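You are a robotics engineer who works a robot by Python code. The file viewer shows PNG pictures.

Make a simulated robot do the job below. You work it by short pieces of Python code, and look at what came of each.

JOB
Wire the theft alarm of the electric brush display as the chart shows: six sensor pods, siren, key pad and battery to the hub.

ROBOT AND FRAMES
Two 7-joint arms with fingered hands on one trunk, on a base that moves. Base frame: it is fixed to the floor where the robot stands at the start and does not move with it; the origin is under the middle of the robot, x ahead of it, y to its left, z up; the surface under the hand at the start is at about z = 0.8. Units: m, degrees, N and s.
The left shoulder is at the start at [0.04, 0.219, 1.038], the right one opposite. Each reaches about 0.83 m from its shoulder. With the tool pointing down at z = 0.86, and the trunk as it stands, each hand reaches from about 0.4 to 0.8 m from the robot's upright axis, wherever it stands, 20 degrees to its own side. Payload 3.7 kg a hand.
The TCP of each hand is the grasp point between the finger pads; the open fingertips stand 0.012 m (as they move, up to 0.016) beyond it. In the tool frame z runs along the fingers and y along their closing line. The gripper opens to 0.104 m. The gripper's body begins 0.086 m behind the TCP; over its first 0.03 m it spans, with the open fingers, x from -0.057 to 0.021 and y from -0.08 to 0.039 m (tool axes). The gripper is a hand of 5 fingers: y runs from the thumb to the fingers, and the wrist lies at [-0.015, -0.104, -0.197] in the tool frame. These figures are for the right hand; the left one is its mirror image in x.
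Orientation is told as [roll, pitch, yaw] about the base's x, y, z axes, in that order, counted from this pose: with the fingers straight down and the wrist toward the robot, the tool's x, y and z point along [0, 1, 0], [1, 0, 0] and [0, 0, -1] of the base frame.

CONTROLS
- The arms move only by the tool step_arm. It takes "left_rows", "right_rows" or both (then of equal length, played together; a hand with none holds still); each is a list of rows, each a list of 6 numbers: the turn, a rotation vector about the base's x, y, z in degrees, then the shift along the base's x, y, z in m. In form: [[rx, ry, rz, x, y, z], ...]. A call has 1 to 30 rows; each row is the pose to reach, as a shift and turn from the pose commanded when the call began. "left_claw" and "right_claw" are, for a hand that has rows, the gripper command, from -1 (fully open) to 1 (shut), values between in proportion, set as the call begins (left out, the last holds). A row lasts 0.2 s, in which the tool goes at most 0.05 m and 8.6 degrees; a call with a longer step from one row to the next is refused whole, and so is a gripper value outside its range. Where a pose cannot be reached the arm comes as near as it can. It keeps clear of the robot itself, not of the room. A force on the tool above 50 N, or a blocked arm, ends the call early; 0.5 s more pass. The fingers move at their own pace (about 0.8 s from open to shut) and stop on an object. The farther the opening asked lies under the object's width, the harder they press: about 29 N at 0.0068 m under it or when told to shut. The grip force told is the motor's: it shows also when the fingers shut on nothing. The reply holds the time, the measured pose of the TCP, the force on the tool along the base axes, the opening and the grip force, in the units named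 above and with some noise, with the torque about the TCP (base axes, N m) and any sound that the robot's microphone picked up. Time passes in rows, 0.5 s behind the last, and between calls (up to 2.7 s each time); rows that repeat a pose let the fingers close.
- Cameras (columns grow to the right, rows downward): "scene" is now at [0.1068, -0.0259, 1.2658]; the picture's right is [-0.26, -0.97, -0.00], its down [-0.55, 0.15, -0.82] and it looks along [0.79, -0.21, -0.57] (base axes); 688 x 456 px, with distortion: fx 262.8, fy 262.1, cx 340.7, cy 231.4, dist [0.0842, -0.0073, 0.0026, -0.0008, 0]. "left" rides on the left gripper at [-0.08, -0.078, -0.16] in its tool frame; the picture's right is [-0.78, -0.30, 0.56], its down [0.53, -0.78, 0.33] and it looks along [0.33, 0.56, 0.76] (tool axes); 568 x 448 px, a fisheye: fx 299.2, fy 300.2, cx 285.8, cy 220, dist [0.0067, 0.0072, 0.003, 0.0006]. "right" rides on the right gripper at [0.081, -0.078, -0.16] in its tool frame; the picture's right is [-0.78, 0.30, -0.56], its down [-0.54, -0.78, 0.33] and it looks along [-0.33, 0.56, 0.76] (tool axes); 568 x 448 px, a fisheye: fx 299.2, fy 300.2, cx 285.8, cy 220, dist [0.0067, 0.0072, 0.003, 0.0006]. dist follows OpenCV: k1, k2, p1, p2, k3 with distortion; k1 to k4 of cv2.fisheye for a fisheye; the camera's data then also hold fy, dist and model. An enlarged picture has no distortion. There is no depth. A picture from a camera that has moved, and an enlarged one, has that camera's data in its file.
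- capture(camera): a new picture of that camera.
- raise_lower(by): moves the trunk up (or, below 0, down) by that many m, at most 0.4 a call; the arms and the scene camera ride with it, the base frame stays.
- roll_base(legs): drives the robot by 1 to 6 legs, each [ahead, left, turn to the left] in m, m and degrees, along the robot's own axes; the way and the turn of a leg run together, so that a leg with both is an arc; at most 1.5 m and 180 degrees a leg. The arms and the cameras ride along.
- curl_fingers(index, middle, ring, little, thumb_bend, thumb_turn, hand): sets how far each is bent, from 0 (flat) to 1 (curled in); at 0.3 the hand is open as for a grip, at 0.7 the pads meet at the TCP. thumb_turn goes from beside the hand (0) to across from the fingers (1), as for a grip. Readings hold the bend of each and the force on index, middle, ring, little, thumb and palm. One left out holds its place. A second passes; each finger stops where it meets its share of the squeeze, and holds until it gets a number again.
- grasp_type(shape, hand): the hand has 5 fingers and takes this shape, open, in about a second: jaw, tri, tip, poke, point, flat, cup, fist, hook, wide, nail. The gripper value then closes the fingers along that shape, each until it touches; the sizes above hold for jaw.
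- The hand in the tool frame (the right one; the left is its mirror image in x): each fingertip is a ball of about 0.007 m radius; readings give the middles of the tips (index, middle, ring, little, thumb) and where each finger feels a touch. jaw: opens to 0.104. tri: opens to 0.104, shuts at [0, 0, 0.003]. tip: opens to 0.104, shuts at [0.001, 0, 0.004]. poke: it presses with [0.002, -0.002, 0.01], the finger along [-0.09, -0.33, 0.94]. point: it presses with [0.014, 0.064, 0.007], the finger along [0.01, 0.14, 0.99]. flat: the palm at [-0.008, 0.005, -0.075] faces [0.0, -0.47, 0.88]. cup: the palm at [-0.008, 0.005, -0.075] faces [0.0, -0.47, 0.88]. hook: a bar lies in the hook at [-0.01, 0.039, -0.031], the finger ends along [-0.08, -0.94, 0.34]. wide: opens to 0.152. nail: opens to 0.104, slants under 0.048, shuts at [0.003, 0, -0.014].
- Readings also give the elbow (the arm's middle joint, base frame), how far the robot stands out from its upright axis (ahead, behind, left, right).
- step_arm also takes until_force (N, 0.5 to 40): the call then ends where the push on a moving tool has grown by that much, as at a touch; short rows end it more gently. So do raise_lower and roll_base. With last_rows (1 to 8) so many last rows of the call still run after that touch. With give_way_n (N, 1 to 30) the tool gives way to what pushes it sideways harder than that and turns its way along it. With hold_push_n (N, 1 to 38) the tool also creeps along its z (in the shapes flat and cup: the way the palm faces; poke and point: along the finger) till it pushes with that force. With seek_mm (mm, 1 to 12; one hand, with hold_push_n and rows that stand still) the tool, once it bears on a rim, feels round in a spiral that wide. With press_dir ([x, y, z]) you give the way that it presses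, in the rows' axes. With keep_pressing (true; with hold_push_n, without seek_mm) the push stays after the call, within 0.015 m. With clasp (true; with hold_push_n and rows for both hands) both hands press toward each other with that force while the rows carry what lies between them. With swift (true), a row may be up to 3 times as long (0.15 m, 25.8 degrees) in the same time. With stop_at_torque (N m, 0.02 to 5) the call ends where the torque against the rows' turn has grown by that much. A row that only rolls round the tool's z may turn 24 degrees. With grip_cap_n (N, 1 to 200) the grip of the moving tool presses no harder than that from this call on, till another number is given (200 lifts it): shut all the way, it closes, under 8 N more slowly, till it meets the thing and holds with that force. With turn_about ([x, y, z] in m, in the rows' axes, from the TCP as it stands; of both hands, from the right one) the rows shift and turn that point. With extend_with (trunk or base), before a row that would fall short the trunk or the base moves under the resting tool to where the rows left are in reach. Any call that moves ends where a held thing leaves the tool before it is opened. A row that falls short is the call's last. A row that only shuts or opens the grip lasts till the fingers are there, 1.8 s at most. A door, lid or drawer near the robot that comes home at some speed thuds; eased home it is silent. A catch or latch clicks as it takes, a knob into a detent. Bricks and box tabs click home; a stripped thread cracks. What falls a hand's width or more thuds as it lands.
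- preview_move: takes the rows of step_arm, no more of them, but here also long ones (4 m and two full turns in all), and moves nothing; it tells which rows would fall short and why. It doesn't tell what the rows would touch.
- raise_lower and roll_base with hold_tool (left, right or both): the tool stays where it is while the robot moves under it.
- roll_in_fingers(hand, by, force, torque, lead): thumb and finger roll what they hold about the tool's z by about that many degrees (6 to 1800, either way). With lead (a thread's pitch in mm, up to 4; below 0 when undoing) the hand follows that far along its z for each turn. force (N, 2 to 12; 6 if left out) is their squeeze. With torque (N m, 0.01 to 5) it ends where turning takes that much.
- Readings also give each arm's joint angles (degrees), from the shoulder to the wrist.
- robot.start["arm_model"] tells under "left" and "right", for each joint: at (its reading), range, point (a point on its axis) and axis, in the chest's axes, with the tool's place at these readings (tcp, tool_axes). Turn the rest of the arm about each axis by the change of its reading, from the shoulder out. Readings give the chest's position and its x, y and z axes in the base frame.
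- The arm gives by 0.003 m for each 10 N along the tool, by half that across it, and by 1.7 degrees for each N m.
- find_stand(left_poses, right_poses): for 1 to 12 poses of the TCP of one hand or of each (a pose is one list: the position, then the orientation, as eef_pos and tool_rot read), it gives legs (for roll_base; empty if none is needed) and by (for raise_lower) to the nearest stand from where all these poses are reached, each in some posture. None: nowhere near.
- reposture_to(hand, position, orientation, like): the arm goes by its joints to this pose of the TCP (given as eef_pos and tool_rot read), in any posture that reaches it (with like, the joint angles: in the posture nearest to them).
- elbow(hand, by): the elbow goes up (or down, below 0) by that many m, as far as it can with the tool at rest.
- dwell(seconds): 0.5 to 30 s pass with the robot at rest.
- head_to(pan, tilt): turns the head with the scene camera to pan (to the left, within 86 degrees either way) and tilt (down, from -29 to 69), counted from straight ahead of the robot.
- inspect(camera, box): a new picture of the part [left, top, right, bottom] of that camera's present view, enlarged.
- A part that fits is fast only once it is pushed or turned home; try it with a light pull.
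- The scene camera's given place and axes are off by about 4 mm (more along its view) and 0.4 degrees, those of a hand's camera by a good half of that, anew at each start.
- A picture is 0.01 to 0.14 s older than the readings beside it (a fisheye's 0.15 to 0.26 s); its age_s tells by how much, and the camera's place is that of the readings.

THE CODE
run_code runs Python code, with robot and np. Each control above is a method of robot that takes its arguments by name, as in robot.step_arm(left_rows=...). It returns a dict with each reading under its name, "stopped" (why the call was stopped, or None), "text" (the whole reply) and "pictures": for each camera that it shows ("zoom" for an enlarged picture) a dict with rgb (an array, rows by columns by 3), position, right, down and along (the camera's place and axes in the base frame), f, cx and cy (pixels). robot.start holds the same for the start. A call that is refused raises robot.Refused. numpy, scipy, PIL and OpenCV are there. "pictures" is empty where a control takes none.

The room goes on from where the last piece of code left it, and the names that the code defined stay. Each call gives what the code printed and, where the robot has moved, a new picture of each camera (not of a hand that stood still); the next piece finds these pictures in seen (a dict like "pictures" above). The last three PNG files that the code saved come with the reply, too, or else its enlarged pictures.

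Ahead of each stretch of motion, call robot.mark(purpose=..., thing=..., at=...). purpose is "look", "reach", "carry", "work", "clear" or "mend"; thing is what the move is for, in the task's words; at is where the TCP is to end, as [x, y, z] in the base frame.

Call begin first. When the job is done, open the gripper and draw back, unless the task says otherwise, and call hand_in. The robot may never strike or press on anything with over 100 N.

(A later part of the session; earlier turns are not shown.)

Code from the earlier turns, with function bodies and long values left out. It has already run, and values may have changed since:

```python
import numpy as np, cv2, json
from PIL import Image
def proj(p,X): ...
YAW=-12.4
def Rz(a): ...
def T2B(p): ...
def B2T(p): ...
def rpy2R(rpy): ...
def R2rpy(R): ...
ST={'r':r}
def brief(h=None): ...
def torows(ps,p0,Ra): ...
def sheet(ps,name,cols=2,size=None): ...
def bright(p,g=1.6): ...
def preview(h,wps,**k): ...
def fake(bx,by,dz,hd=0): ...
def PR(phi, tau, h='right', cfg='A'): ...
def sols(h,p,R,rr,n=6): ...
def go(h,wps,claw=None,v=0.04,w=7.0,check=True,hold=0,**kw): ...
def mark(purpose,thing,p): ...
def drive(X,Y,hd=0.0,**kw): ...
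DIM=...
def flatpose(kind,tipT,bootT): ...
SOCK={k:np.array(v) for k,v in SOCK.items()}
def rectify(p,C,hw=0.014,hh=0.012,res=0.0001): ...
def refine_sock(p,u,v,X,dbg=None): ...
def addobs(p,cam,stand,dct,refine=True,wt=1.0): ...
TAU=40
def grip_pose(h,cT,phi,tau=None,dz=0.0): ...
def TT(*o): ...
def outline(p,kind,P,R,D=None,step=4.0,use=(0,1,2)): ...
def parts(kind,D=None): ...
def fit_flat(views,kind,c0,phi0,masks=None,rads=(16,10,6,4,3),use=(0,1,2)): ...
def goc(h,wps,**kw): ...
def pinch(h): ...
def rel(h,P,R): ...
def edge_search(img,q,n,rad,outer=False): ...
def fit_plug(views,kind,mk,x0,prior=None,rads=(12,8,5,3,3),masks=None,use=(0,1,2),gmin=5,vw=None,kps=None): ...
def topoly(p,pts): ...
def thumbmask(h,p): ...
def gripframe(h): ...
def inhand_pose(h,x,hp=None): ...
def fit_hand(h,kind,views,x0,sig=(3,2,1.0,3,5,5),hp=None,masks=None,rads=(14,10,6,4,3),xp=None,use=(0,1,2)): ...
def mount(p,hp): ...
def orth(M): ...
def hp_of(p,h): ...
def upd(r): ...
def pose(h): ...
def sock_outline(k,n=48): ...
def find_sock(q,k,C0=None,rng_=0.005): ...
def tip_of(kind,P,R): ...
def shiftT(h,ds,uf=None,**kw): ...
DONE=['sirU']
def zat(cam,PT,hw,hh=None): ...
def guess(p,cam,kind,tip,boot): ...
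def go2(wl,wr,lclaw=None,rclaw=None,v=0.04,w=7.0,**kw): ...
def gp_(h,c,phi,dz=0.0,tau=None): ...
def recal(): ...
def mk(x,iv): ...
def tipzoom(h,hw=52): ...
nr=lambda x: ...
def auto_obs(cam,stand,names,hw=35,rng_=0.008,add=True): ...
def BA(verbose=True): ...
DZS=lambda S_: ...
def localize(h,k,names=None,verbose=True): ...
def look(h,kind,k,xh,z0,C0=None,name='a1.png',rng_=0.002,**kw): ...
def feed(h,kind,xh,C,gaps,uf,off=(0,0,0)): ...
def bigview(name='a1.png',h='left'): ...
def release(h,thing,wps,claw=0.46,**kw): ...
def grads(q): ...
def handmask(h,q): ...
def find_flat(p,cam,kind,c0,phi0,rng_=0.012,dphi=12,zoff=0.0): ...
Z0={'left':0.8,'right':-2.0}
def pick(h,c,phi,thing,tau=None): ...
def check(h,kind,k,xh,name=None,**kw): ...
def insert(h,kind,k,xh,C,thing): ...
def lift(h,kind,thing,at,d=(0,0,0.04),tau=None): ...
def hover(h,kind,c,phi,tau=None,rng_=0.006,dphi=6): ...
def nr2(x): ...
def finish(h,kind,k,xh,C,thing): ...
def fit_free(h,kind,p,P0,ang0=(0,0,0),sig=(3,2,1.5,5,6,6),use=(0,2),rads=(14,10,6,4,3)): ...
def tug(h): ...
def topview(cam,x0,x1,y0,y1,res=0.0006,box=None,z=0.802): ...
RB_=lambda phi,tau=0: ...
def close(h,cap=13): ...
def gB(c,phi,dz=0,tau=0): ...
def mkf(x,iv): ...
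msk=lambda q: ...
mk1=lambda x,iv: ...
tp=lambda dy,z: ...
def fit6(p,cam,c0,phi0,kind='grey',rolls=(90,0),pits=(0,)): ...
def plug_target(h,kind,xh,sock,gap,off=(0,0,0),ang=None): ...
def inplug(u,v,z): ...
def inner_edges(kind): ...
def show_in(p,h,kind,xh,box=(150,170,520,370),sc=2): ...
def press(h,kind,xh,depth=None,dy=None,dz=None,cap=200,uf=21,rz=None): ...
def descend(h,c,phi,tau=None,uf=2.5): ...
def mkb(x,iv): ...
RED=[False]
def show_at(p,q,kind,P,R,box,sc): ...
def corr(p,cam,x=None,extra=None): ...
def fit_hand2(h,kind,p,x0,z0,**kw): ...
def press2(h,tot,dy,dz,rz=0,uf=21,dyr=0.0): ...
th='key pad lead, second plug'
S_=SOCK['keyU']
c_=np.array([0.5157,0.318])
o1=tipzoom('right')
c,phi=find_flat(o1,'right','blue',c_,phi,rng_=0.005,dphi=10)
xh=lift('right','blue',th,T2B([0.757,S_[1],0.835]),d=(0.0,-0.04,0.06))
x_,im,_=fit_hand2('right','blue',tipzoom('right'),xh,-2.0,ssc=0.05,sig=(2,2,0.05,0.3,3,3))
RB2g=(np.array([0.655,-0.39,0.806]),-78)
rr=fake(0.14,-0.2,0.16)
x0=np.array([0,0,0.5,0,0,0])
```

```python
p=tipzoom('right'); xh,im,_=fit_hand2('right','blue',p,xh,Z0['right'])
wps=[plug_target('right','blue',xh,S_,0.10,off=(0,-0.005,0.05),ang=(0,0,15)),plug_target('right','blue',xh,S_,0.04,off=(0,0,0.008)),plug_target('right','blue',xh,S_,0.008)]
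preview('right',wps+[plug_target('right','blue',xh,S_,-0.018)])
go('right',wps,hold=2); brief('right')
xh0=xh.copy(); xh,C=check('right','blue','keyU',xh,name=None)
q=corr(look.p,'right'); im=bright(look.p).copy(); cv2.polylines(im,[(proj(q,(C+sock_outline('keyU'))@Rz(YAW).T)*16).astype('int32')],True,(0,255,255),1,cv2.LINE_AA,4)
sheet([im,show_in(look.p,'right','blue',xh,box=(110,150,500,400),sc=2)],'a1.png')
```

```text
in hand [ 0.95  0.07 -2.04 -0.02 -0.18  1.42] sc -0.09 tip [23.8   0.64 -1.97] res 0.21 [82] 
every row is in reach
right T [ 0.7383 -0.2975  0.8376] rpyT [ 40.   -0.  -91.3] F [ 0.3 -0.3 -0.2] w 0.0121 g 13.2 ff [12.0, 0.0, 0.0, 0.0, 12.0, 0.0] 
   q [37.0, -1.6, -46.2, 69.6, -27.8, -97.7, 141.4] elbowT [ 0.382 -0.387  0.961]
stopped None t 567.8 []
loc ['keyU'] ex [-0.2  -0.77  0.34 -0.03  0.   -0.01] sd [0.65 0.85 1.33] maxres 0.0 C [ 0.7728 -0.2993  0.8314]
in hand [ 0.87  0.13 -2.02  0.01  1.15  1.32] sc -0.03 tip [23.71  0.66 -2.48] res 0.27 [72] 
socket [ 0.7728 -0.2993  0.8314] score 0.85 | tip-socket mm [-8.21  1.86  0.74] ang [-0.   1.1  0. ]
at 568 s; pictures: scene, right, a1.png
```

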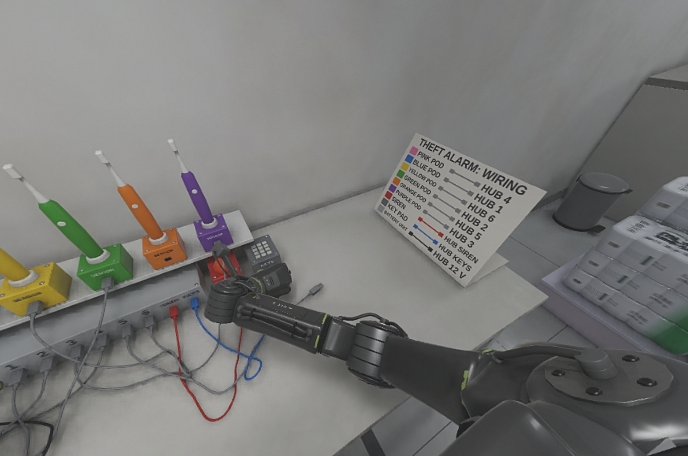

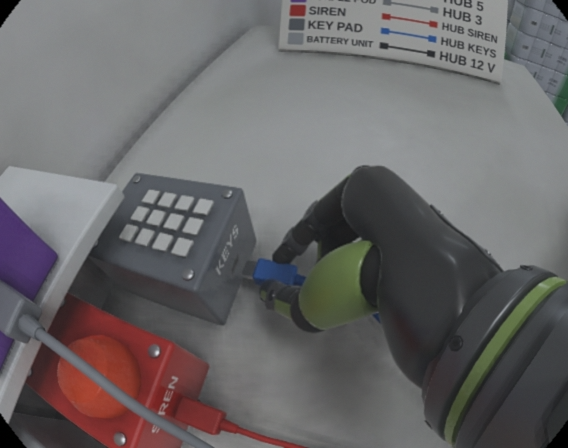

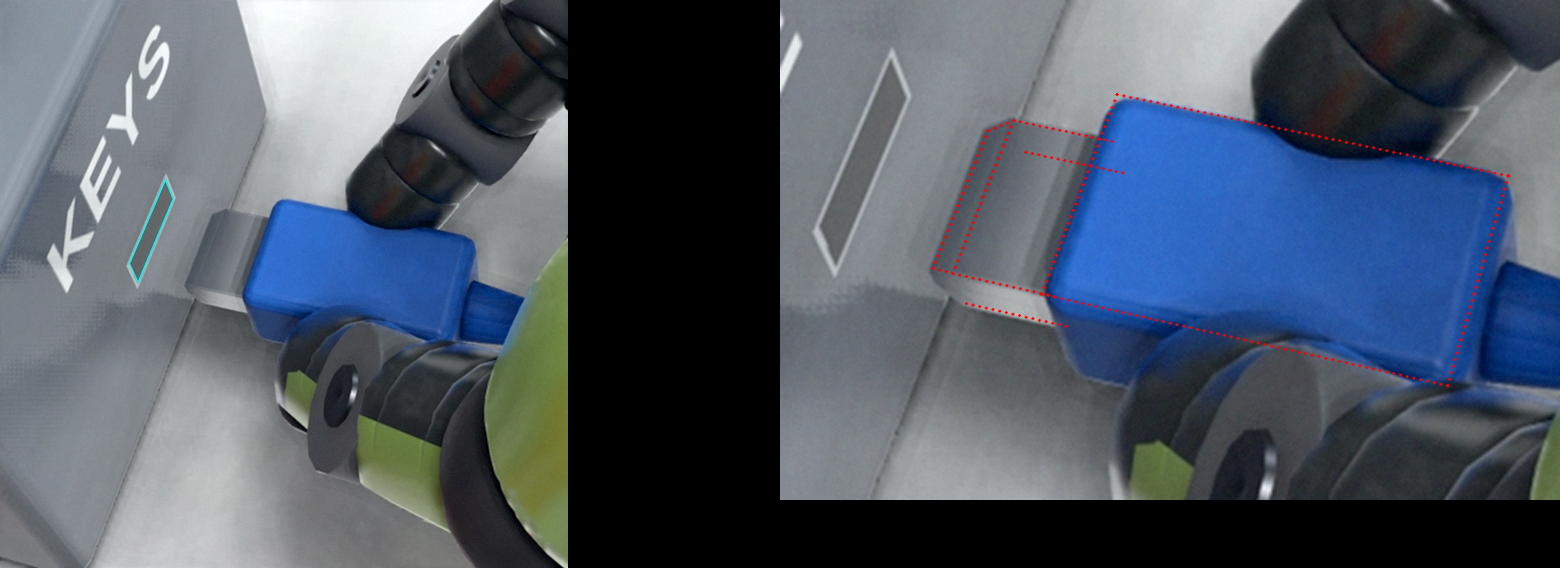

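```python
import inspect
mark('work',th,plug_target('right','blue',xh,C,-DIM['blue']['tl'])[0])
feed('right','blue',xh,C,[0.006,0.003,0.003],5)
xh,C=check('right','blue','keyU',xh,name='a1.png')
print(xh)
```

```text
right T [ 0.744  -0.3032  0.8361] rpyT [ 41.    0.1 -91.2] F [ 0.6 -0.5 -0.9] w 0.0121 g 12.8 ff [12.0, 0.0, 0.0, 0.0, 12.0, 0.0] 
   q [37.2, -1.4, -46.1, 68.5, -28.2, -96.2, 142.2] elbowT [ 0.382 -0.39   0.961]
stopped None t 568.8 []
heard None
loc ['keyU'] ex [ 0.7   0.61 -0.11  0.02 -0.02  0.02] sd [0.64 0.82 1.33] maxres 0.0 C [ 0.7721 -0.301   0.8319]
in hand [ 0.85  0.14 -2.    0.01  1.19  1.25] sc 0.0 tip [23.69  0.64 -2.48] res 0.27 [73] 
socket [ 0.7721 -0.301   0.8319] score 0.68 | tip-socket mm [-1.81 -2.08 -0.9 ] ang [0.  0.2 0.1]
[ 0.8539  0.1414 -1.9997  0.0143  1.1928  1.2509]
at 569 s; pictures: scene, right, a1.png
```

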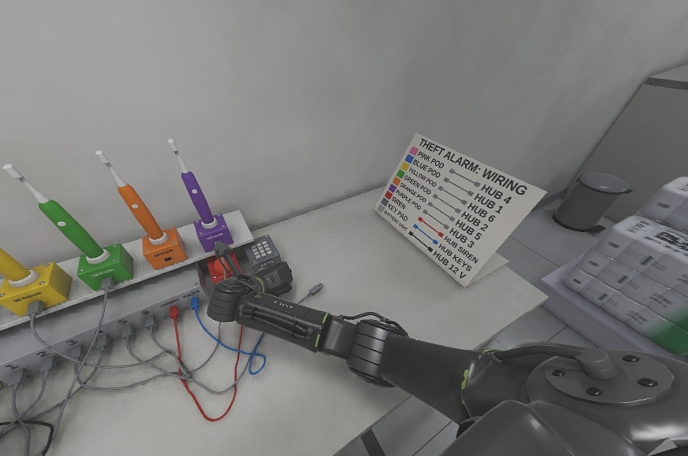

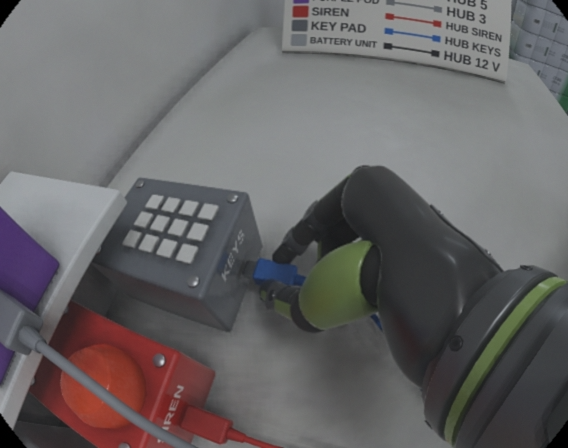

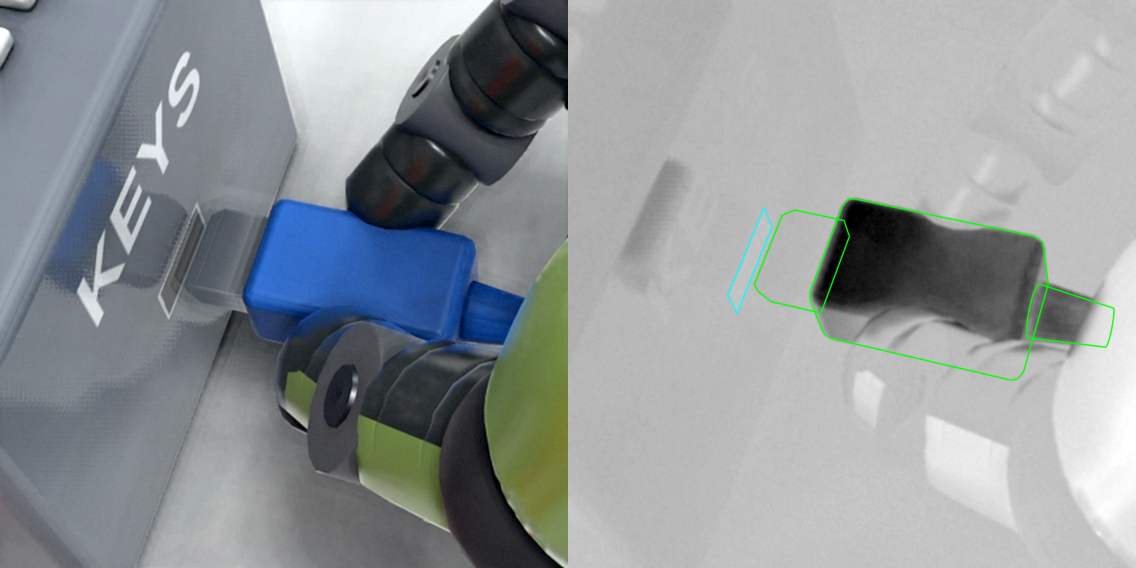

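```python
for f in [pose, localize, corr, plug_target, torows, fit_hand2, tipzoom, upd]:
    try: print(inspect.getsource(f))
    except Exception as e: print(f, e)
print(B2T(plug_target('right','blue',nr(xh) if 'tr' in DIM['blue'] else xh,np.array([0.7728,-0.2993,0.8314]),0.003)[0]))
print(B2T(pose('right')[0]))
xh,C=check('right','blue','keyU',xh,name='a1.png')
```

```text
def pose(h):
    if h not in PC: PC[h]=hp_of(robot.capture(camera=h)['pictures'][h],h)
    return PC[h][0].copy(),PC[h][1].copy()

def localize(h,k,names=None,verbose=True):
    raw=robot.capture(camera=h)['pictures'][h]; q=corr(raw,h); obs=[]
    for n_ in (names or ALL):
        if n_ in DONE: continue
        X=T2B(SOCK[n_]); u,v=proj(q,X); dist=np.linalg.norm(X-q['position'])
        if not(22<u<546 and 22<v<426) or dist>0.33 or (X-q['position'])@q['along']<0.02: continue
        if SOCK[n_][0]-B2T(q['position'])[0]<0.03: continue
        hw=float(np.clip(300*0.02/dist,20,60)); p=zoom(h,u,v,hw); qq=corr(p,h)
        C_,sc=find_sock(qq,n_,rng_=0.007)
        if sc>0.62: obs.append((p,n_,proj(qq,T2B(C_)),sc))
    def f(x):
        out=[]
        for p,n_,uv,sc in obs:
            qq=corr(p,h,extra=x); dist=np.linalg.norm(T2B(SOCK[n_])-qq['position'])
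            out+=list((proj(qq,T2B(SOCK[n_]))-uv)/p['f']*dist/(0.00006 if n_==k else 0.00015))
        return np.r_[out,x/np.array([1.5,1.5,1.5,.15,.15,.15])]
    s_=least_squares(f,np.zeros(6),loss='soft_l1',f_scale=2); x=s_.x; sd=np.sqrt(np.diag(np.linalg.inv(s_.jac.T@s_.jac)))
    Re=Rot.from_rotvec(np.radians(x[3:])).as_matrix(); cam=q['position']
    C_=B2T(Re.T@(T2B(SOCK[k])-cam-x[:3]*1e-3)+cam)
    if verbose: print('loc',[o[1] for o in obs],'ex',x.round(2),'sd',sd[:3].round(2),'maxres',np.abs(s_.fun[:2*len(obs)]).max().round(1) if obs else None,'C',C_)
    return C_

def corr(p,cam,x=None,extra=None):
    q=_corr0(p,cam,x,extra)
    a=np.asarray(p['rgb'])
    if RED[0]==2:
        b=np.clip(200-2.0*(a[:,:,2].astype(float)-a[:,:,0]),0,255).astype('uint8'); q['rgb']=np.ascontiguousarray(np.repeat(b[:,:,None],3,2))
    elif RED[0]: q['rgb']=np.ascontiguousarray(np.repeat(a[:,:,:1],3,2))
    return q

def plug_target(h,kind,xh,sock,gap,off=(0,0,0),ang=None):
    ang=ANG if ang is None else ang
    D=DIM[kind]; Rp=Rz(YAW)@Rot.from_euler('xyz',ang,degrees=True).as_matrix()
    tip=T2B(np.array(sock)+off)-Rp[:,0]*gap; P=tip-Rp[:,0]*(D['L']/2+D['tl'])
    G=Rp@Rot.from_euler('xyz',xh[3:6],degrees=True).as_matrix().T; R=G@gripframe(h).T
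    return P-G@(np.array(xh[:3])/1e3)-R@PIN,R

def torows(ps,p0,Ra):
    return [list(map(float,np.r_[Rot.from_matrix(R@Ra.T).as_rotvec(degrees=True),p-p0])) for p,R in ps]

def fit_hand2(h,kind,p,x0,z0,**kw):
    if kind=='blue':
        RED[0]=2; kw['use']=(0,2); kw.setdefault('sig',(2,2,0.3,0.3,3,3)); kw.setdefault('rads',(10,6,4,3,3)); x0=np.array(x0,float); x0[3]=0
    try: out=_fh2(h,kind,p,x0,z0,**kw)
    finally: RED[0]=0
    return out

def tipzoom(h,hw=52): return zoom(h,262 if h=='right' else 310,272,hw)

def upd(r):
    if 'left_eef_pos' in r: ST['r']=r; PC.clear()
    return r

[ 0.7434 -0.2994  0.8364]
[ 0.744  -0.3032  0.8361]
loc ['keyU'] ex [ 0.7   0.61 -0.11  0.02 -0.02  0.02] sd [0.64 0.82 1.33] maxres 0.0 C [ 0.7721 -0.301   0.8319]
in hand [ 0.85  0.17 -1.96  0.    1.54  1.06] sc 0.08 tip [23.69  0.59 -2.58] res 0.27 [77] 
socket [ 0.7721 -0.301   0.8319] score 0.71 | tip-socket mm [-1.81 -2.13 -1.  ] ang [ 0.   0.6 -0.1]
at 569 s; pictures: a1.png
```

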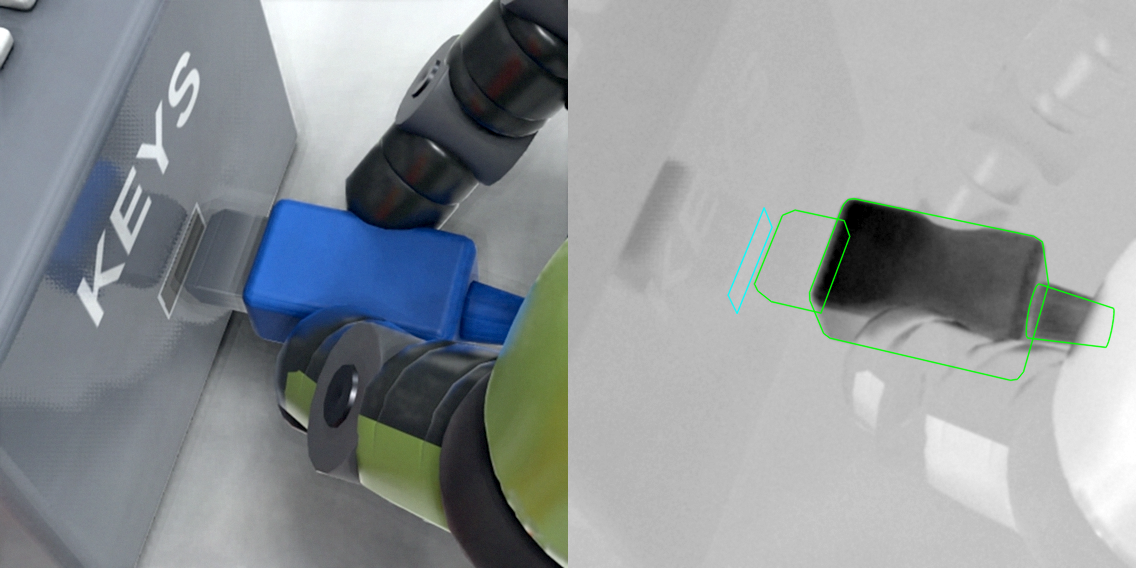

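```python
C=np.array([0.7723,-0.3015,0.8314])
xh[3]=0
r=feed('right','blue',xh,C,[0.002,0.0015,0,-0.0015,-0.003,-0.0045,-0.006],5)
C2=localize('right','keyU'); xh2,C2=look('right','blue','keyU',xh,xh[2],C0=C2,rng_=0.0001,name='a1.png')
```

```text
right T [ 0.7494 -0.302   0.8349] rpyT [ 41.6   0.1 -91.3] F [-2.7 -1.4 -0.7] w 0.0121 g 12.7 ff [12.2, 0.1, 0.0, 0.0, 11.7, 0.0] 
   q [39.0, -0.9, -48.3, 66.6, -26.0, -95.7, 144.3] elbowT [ 0.391 -0.392  0.967]
stopped stopped in row 7 (right hand): the force on the tool changed by as much as was asked; the commanded pose now lies on the row's line, as far along as the tool got t 571.1 []
heard None
loc [] ex [0. 0. 0. 0. 0. 0.] sd [1.5 1.5 1.5] maxres None C [ 0.7727 -0.3002  0.8317]
in hand [-0.03 -0.08 -2.03 -2.05  2.27  2.97] sc -0.17 tip [22.77  1.11 -2.93] res 0.25 [79] 
socket [ 0.7724 -0.3004  0.8317] score 0.17 | tip-socket mm [ 2.44 -1.07 -2.11] ang [-2.1  0.7  1.7]
at 571 s; pictures: scene, right, a1.png
```

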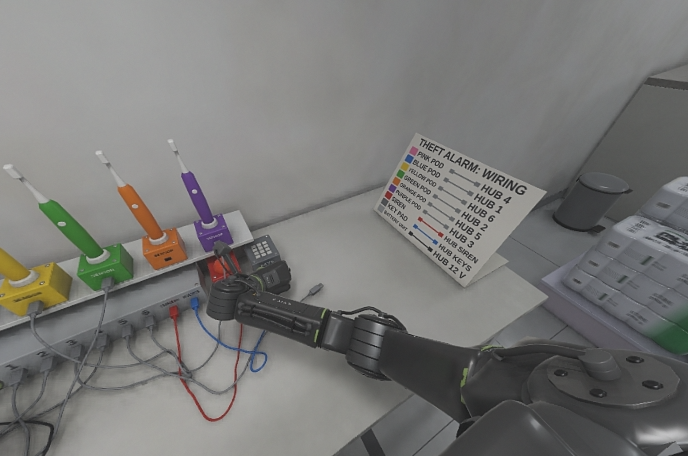

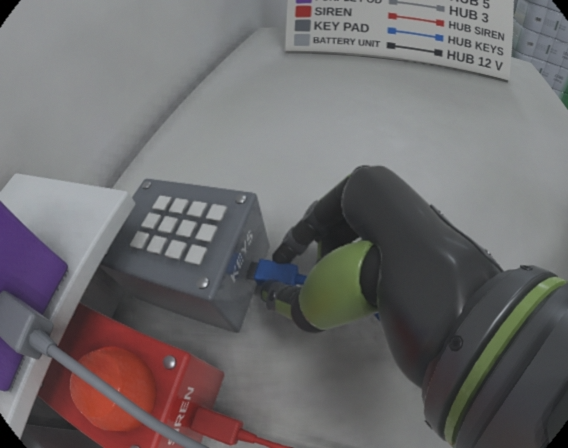

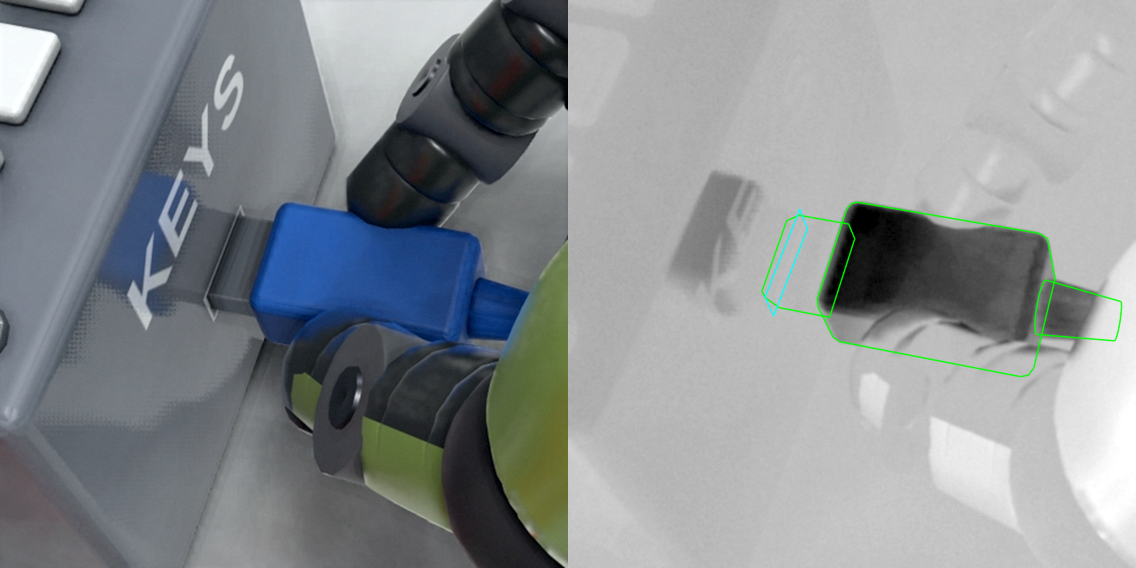

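```python
ok=press2('right',0.0145,0.0003,0.0,rz=-3.5,uf=19,dyr=0.0017); print('snap',ok)
ims=[bright(press.p)]
if ok:
    ok=tug('right'); ims.append(bright(tug.p)); print('holds',ok)
    if ok: DONE.append('keyU')
sheet(ims,'a1.png')
```

```text
right T [ 0.7589 -0.3006  0.836 ] rpyT [ 41.1  -0.2 -95.2] F [-17.1   0.2   3.4] w 0.01 g 29.3 ff [28.3, 0.0, 0.0, 0.0, 28.4, 0.0] 
   q [46.5, -1.2, -57.4, 58.1, -15.3, -97.5, 152.7] elbowT [ 0.418 -0.388  0.997]
stopped None t 573.2 ['heard: snap']
snap True
right T [ 0.7549 -0.2985  0.8354] rpyT [ 41.5   0.  -94.8] F [ 3.6  0.8 -3. ] w 0.0099 g 28.6 ff [25.8, 0.0, 0.0, 0.0, 26.1, 0.1] 
   q [45.2, -0.1, -57.6, 61.5, -16.1, -98.8, 152.7] elbowT [ 0.414 -0.395  0.992]
stopped None t 574.1 []
pull [ 2.4815  0.4023 -1.96  ]
holds True
at 574 s; pictures: scene, right, a1.png
```

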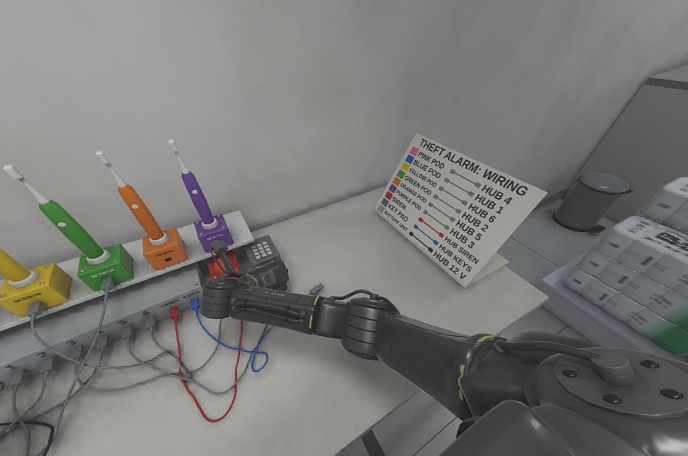

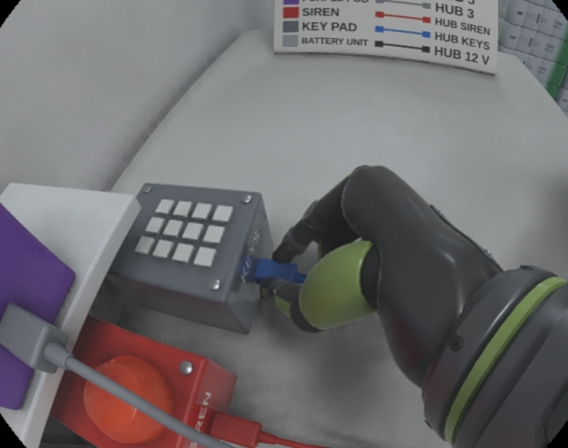

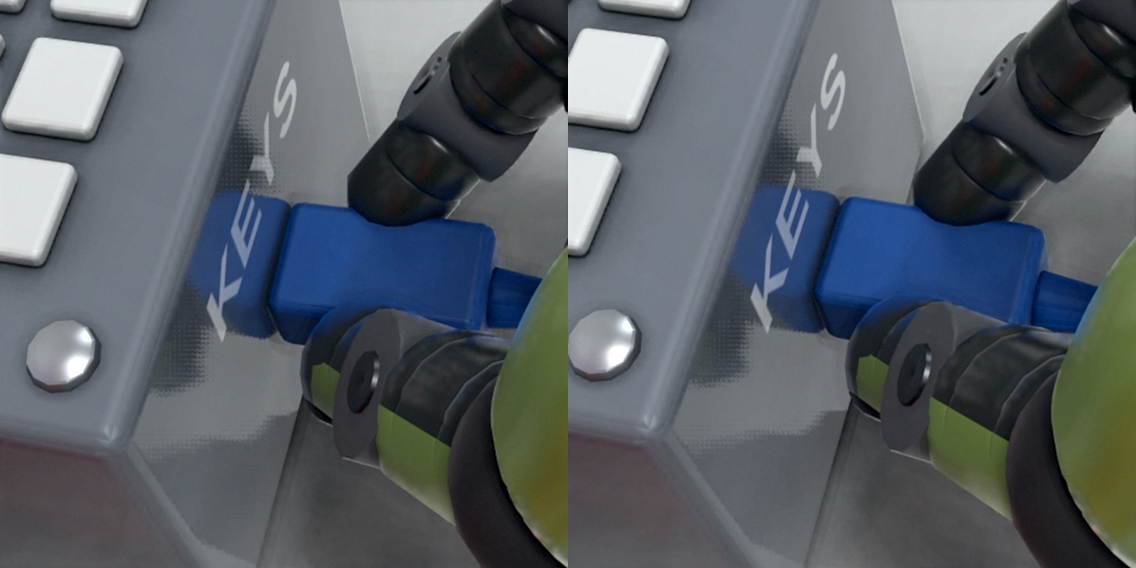

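```python
brief('left')
```

```text
left T [0.6163 0.0908 1.0176] rpyT [-9.9  0.2 24.8] F [ 1.3 -0.4  1.3] w 0.0292 g 0.1 ff [0.1, 0.0, 0.0, 0.0, 0.0, 0.0] 
   q [104.5, 68.7, -105.8, 123.8, 56.7, -71.8, 89.9] elbowT [0.311 0.317 1.234]
stopped None t 574.1 []
at 574 s; pictures: none, as the robot has not moved
```

```python
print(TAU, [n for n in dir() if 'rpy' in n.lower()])
Rpark=Rz(YAW)@rpy2R([12,22,-85]) if 'rpy2R' in dir() else None
print(R2rpy(Rz(-YAW)@Rpark))
p0,Ra=pose('right')
wps=[(p0+T2B([-0.010,0,0.018]),Ra),(p0+T2B([-0.035,0,0.045]),Ra),(T2B([0.66,-0.42,0.95]),Ra),(T2B([0.58,-0.66,1.06]),Rpark)]
preview('right',wps)
print(sols('right',*wps[-1],ST['r']))
```

```text
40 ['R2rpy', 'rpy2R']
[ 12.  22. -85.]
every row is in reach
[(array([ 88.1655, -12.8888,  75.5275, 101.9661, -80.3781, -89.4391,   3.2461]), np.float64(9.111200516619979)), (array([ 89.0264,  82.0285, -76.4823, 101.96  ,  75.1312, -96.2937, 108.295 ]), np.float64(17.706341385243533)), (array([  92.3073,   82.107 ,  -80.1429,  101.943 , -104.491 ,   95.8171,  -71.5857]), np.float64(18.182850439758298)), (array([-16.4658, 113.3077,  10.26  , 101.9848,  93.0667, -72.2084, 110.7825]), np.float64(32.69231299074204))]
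at 574 s; pictures: scene
```

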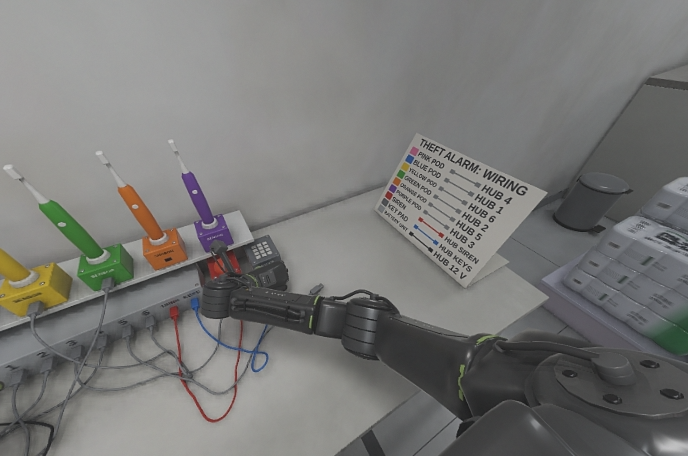

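```python
w0=release('right',th,None)
mark('clear',th,wps[-1][0])
go('right',w0+wps[2:],v=0.045,w=7.5); brief('right')
im=topview('scene',0.45,0.80,-0.50,0.0,res=0.0007)
sheet([bright(release.p),im],'a1.png')
```

```text
right T [ 0.5787 -0.6588  1.0609] rpyT [ 12.3  22.1 -85.1] F [ 0.2  0.  -0.1] w 0.0288 g 0.1 ff [0.1, 0.0, 0.0, 0.0, 0.1, 0.0] 
   q [65.4, -1.6, 49.1, 102.8, -57.6, -115.5, 13.5] elbowT [ 0.473 -0.418  1.089]
stopped None t 579.2 []
at 579 s; pictures: scene, right, a1.png
```

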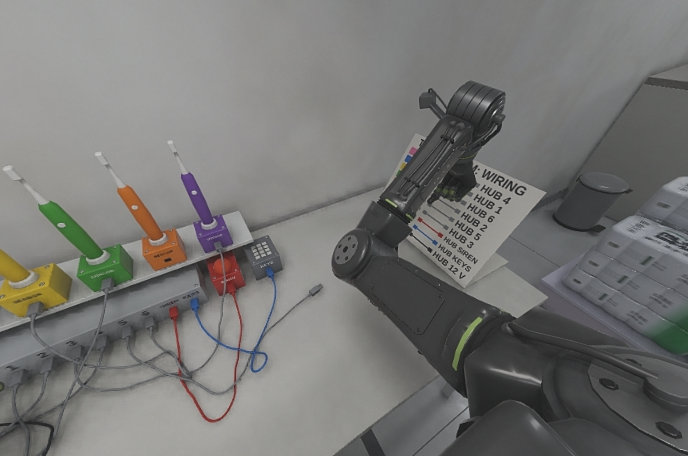

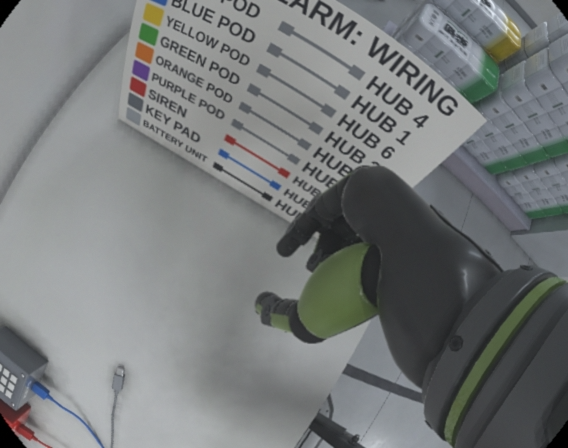

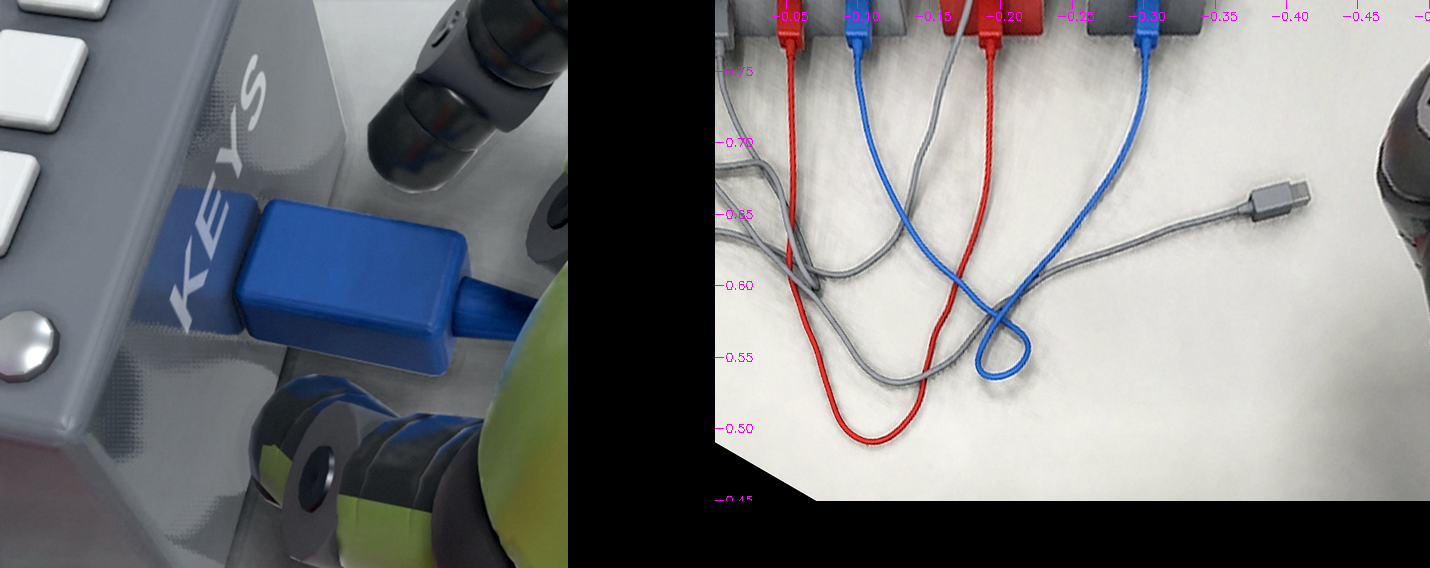

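```python
o=zat('scene',[0.659,-0.392,0.805],24)
c,phi=find_flat(o,'scene','grey',np.array([0.657,-0.389,0.805]),-78,rng_=0.008,dphi=10)
sheet([find_flat.im],'a1.png')
Ph,Rh=gp_('left',c,phi,0.022)
p0,Ra=pose('left')
wps=[(T2B([0.64,-0.15,0.97]),PR(-72,25,'left')),(Ph+np.array([0,0,0.04])+T2B([-0.004,0.02,0]),Rh),(Ph,Rh)]
preview('left',wps)
print(sols('left',Ph,Rh,ST['r']))
```

```text
flat [ 0.6556 -0.3877  0.806 ] -76.0 score 0.51
every row is in reach
[(array([ 38.4638,  -4.8539, -65.9866,  74.0532,  -3.4859, -55.4984, 102.441 ]), np.float64(17.14605602709081)), (array([  72.5841,   -4.849 , -113.983 ,   74.0386, -163.    ,   50.8785,  -31.5145]), np.float64(1.3699263945454732e-11))]
at 579 s; pictures: scene, a1.png
```

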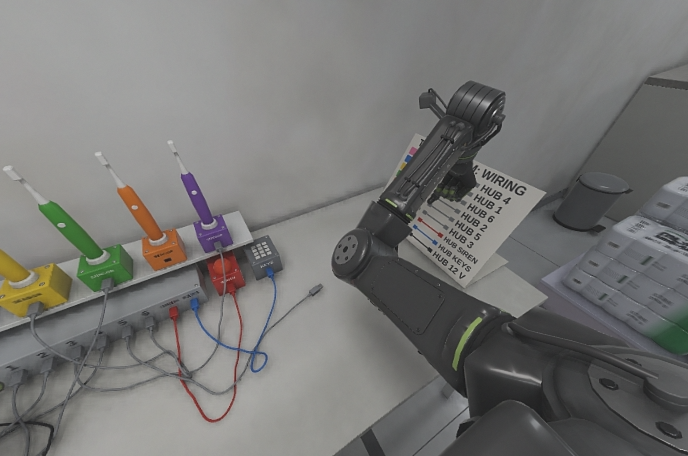

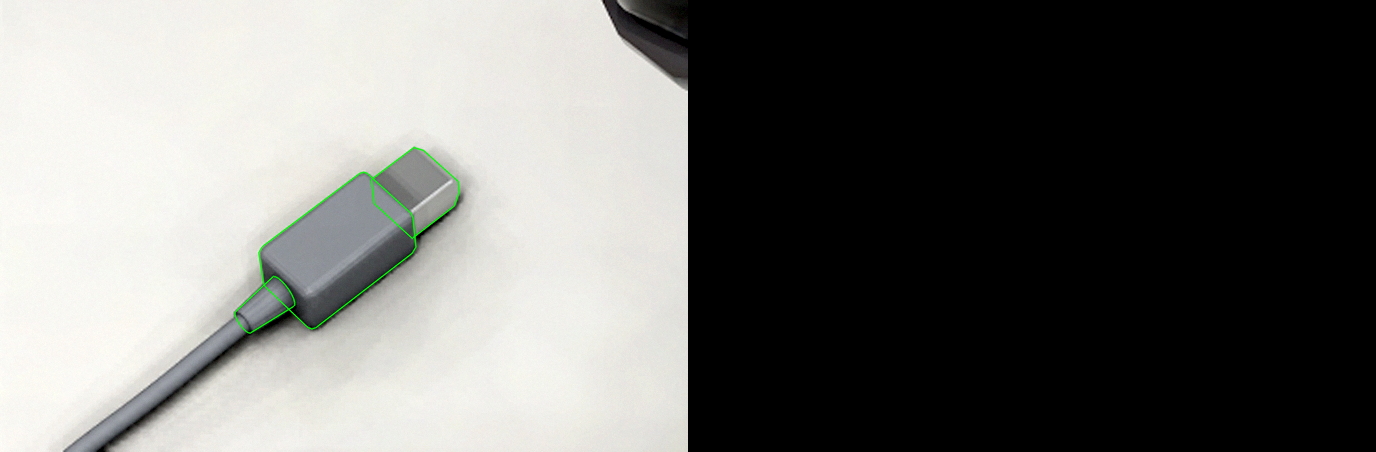

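```python
th="orange pod's sensor lead, second plug"
mark('reach',th,gp_('left',c,phi,0)[0])
go('left',wps,claw=0.46,v=0.045,w=7.5,hold=2); brief('left')
c,phi=hover('left','grey',c,phi)
sheet([find_flat.im],'a1.png')
```

```text
left T [ 0.6549 -0.3855  0.8329] rpyT [-39.8  -0.1  13.9] F [-0.1 -0.3 -0.3] w 0.0292 g 0.1 ff [0.0, 0.1, 0.0, 0.0, 0.0, 0.1] 
   q [65.6, -1.5, -103.3, 75.5, 12.9, -53.5, 138.1] elbowT [ 0.465 -0.001  1.072]
stopped None t 583.1 []
flat [ 0.6558 -0.3863  0.806 ] -76.5 score 0.28
at 583 s; pictures: scene, left, a1.png
```

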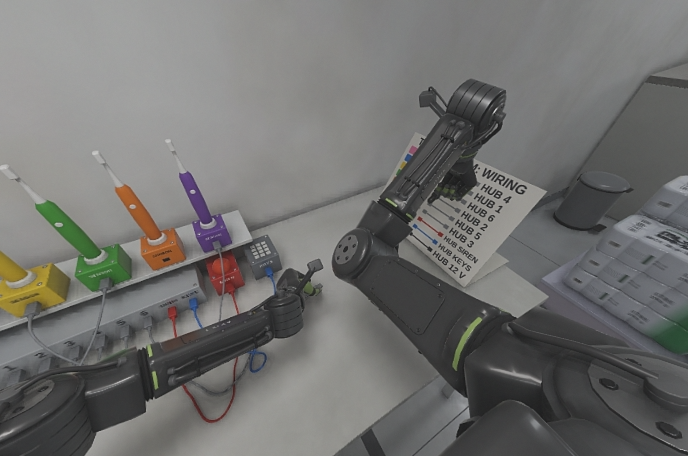

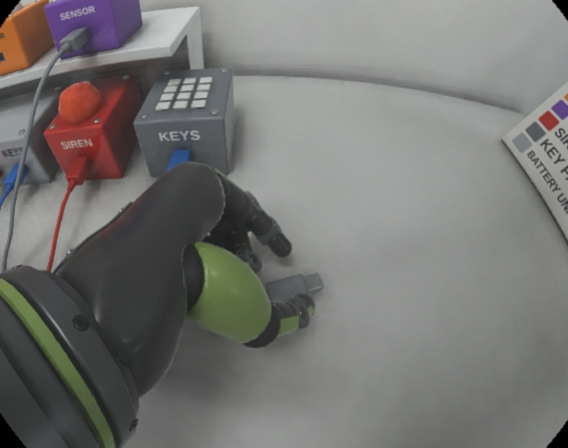

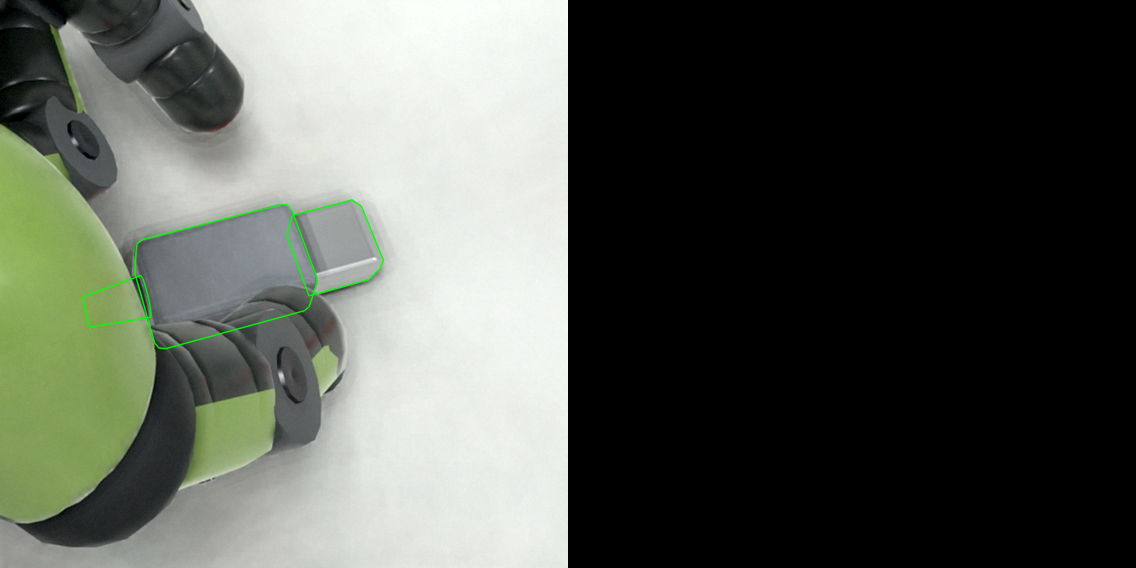

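```python
ok=pick('left',c-Rz(phi)@np.array([0.001,0,0]),phi,th)
if ok:
    S_=SOCK['orange']
    xh=lift('left','grey',th,plug_target('left','grey',np.zeros(6),S_,0.008)[0],d=(0,0.012,0.045))
    sheet([bright(pick.closed),lift.im],'a1.png')
```

```text
left T [ 0.655  -0.3828  0.8114] rpyT [-40.    0.3  13.4] F [0.  0.9 1.5] w 0.0292 g 0.0 ff [1.3, 0.1, 0.1, 0.0, 0.1, 0.0] 
   q [60.2, -1.3, -99.8, 72.0, 9.0, -50.6, 134.8] elbowT [0.454 0.001 1.045]
stopped stopped in row 7 (left hand): the force on the tool changed by as much as was asked; the commanded pose now lies on the row's line, as far along as the tool got t 585.4 []
pinch [ 0.6555 -0.3853  0.8084] [[0.0054, 0.0225, 0.0112], None, None, None, None]
closed w 0.0093 g 6.2 [5.5, 0.0, 0.0, 0.0, 5.9, 0.0] [[-0.0006, 0.0057, 0.0049], None, None, None, [-0.0003, -0.0106, 0.0037]]
left T [ 0.6571 -0.3682  0.8569] rpyT [-40.    0.4  13.5] F [-0.7 -0.2 -0.3] w 0.0093 g 5.5 ff [5.5, 0.0, 0.1, 0.1, 5.3, 0.0] 
   q [65.0, 3.0, -97.7, 81.5, 14.0, -55.6, 132.3] elbowT [0.466 0.022 1.071]
stopped None t 588.8 []
in hand [ 1.97 -1.68 -0.31 -0.63 -0.23 -1.78] sc 0.0 tip [28.81 -2.52 -0.2 ] res 0.18 [132]
at 589 s; pictures: scene, left, a1.png
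```

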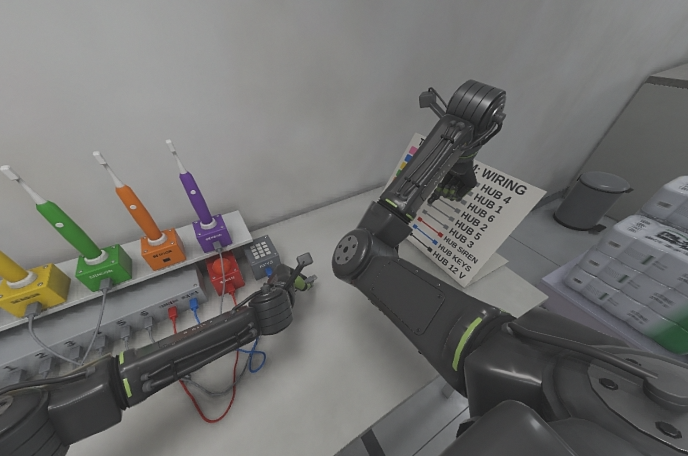

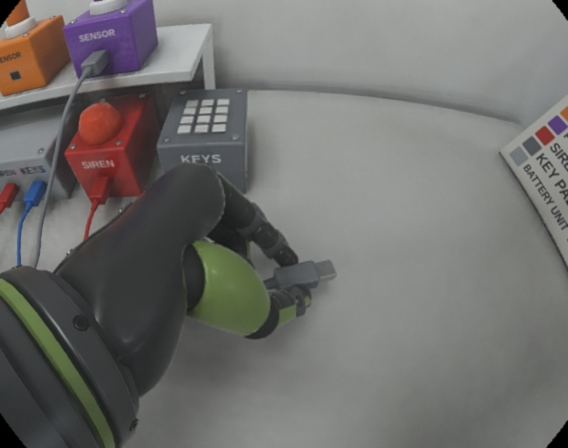

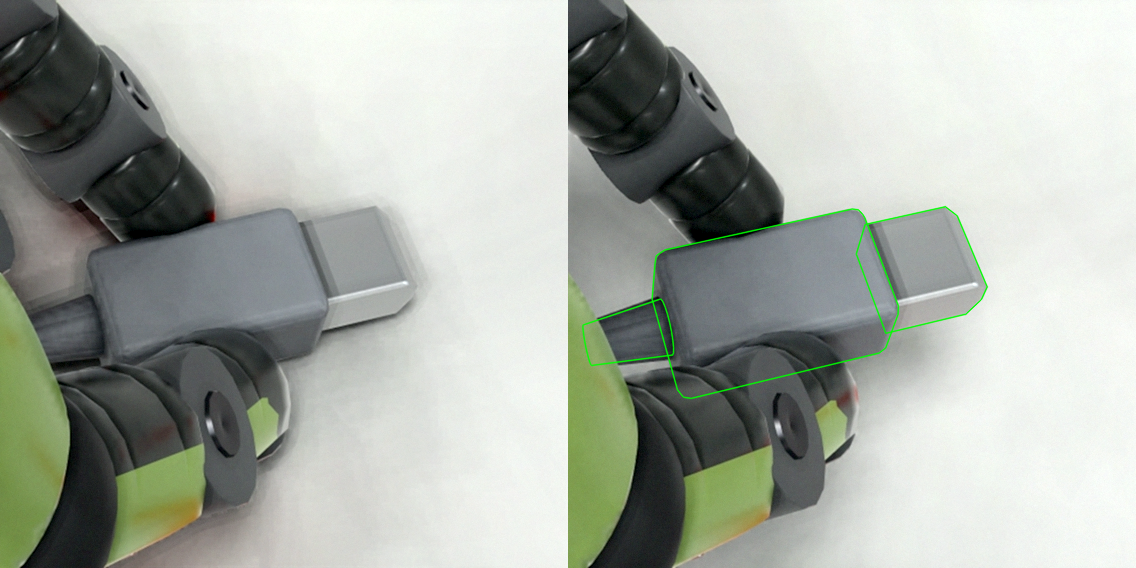

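```python
xh[3]*=0.3
Pt,Rt=plug_target('left','grey',xh,S_,0.008)
wps=[(T2B([0.625,-0.29,0.905]),PR(-58,40,'left')),(T2B([0.66,-0.15,0.95]),PR(-18,40,'left')),(Pt+T2B([-0.045,0,0.006]),Rt),(Pt,Rt)]
preview('left',wps)
mark('carry',th,Pt)
go('left',wps,claw=1.0,v=0.035,w=7,hold=3,grip_cap_n=200); brief('left')
xh,C=check('left','grey','orange',xh,name='a1.png')
```

```text
every row is in reach
left T [ 0.788  -0.095   0.9428] rpyT [-39.9  -0.6  92. ] F [ 0.  -0.2  0.4] w 0.0102 g 13.4 ff [12.2, 0.0, 0.0, 0.0, 12.2, 0.0] 
   q [72.3, 5.4, -84.2, 64.7, 22.2, -103.8, 160.0] elbowT [0.483 0.036 1.114]
stopped None t 592.7 []
loc ['orange'] ex [ 0.82 -0.52  0.23 -0.01 -0.03 -0.02] sd [0.82 0.67 1.32] maxres 0.0 C [ 0.8265 -0.0948  0.9385]
in hand [ 2.6  -1.59 -0.06 -1.58 -2.15  0.58] sc 0.15 tip [29.43 -1.32  0.95] res 0.13 [130] 
socket [ 0.8264 -0.0948  0.9385] score 0.89 | tip-socket mm [-6.4  -0.47  2.14] ang [-1.  -2.1  2.5]
at 593 s; pictures: scene, left, a1.png
```

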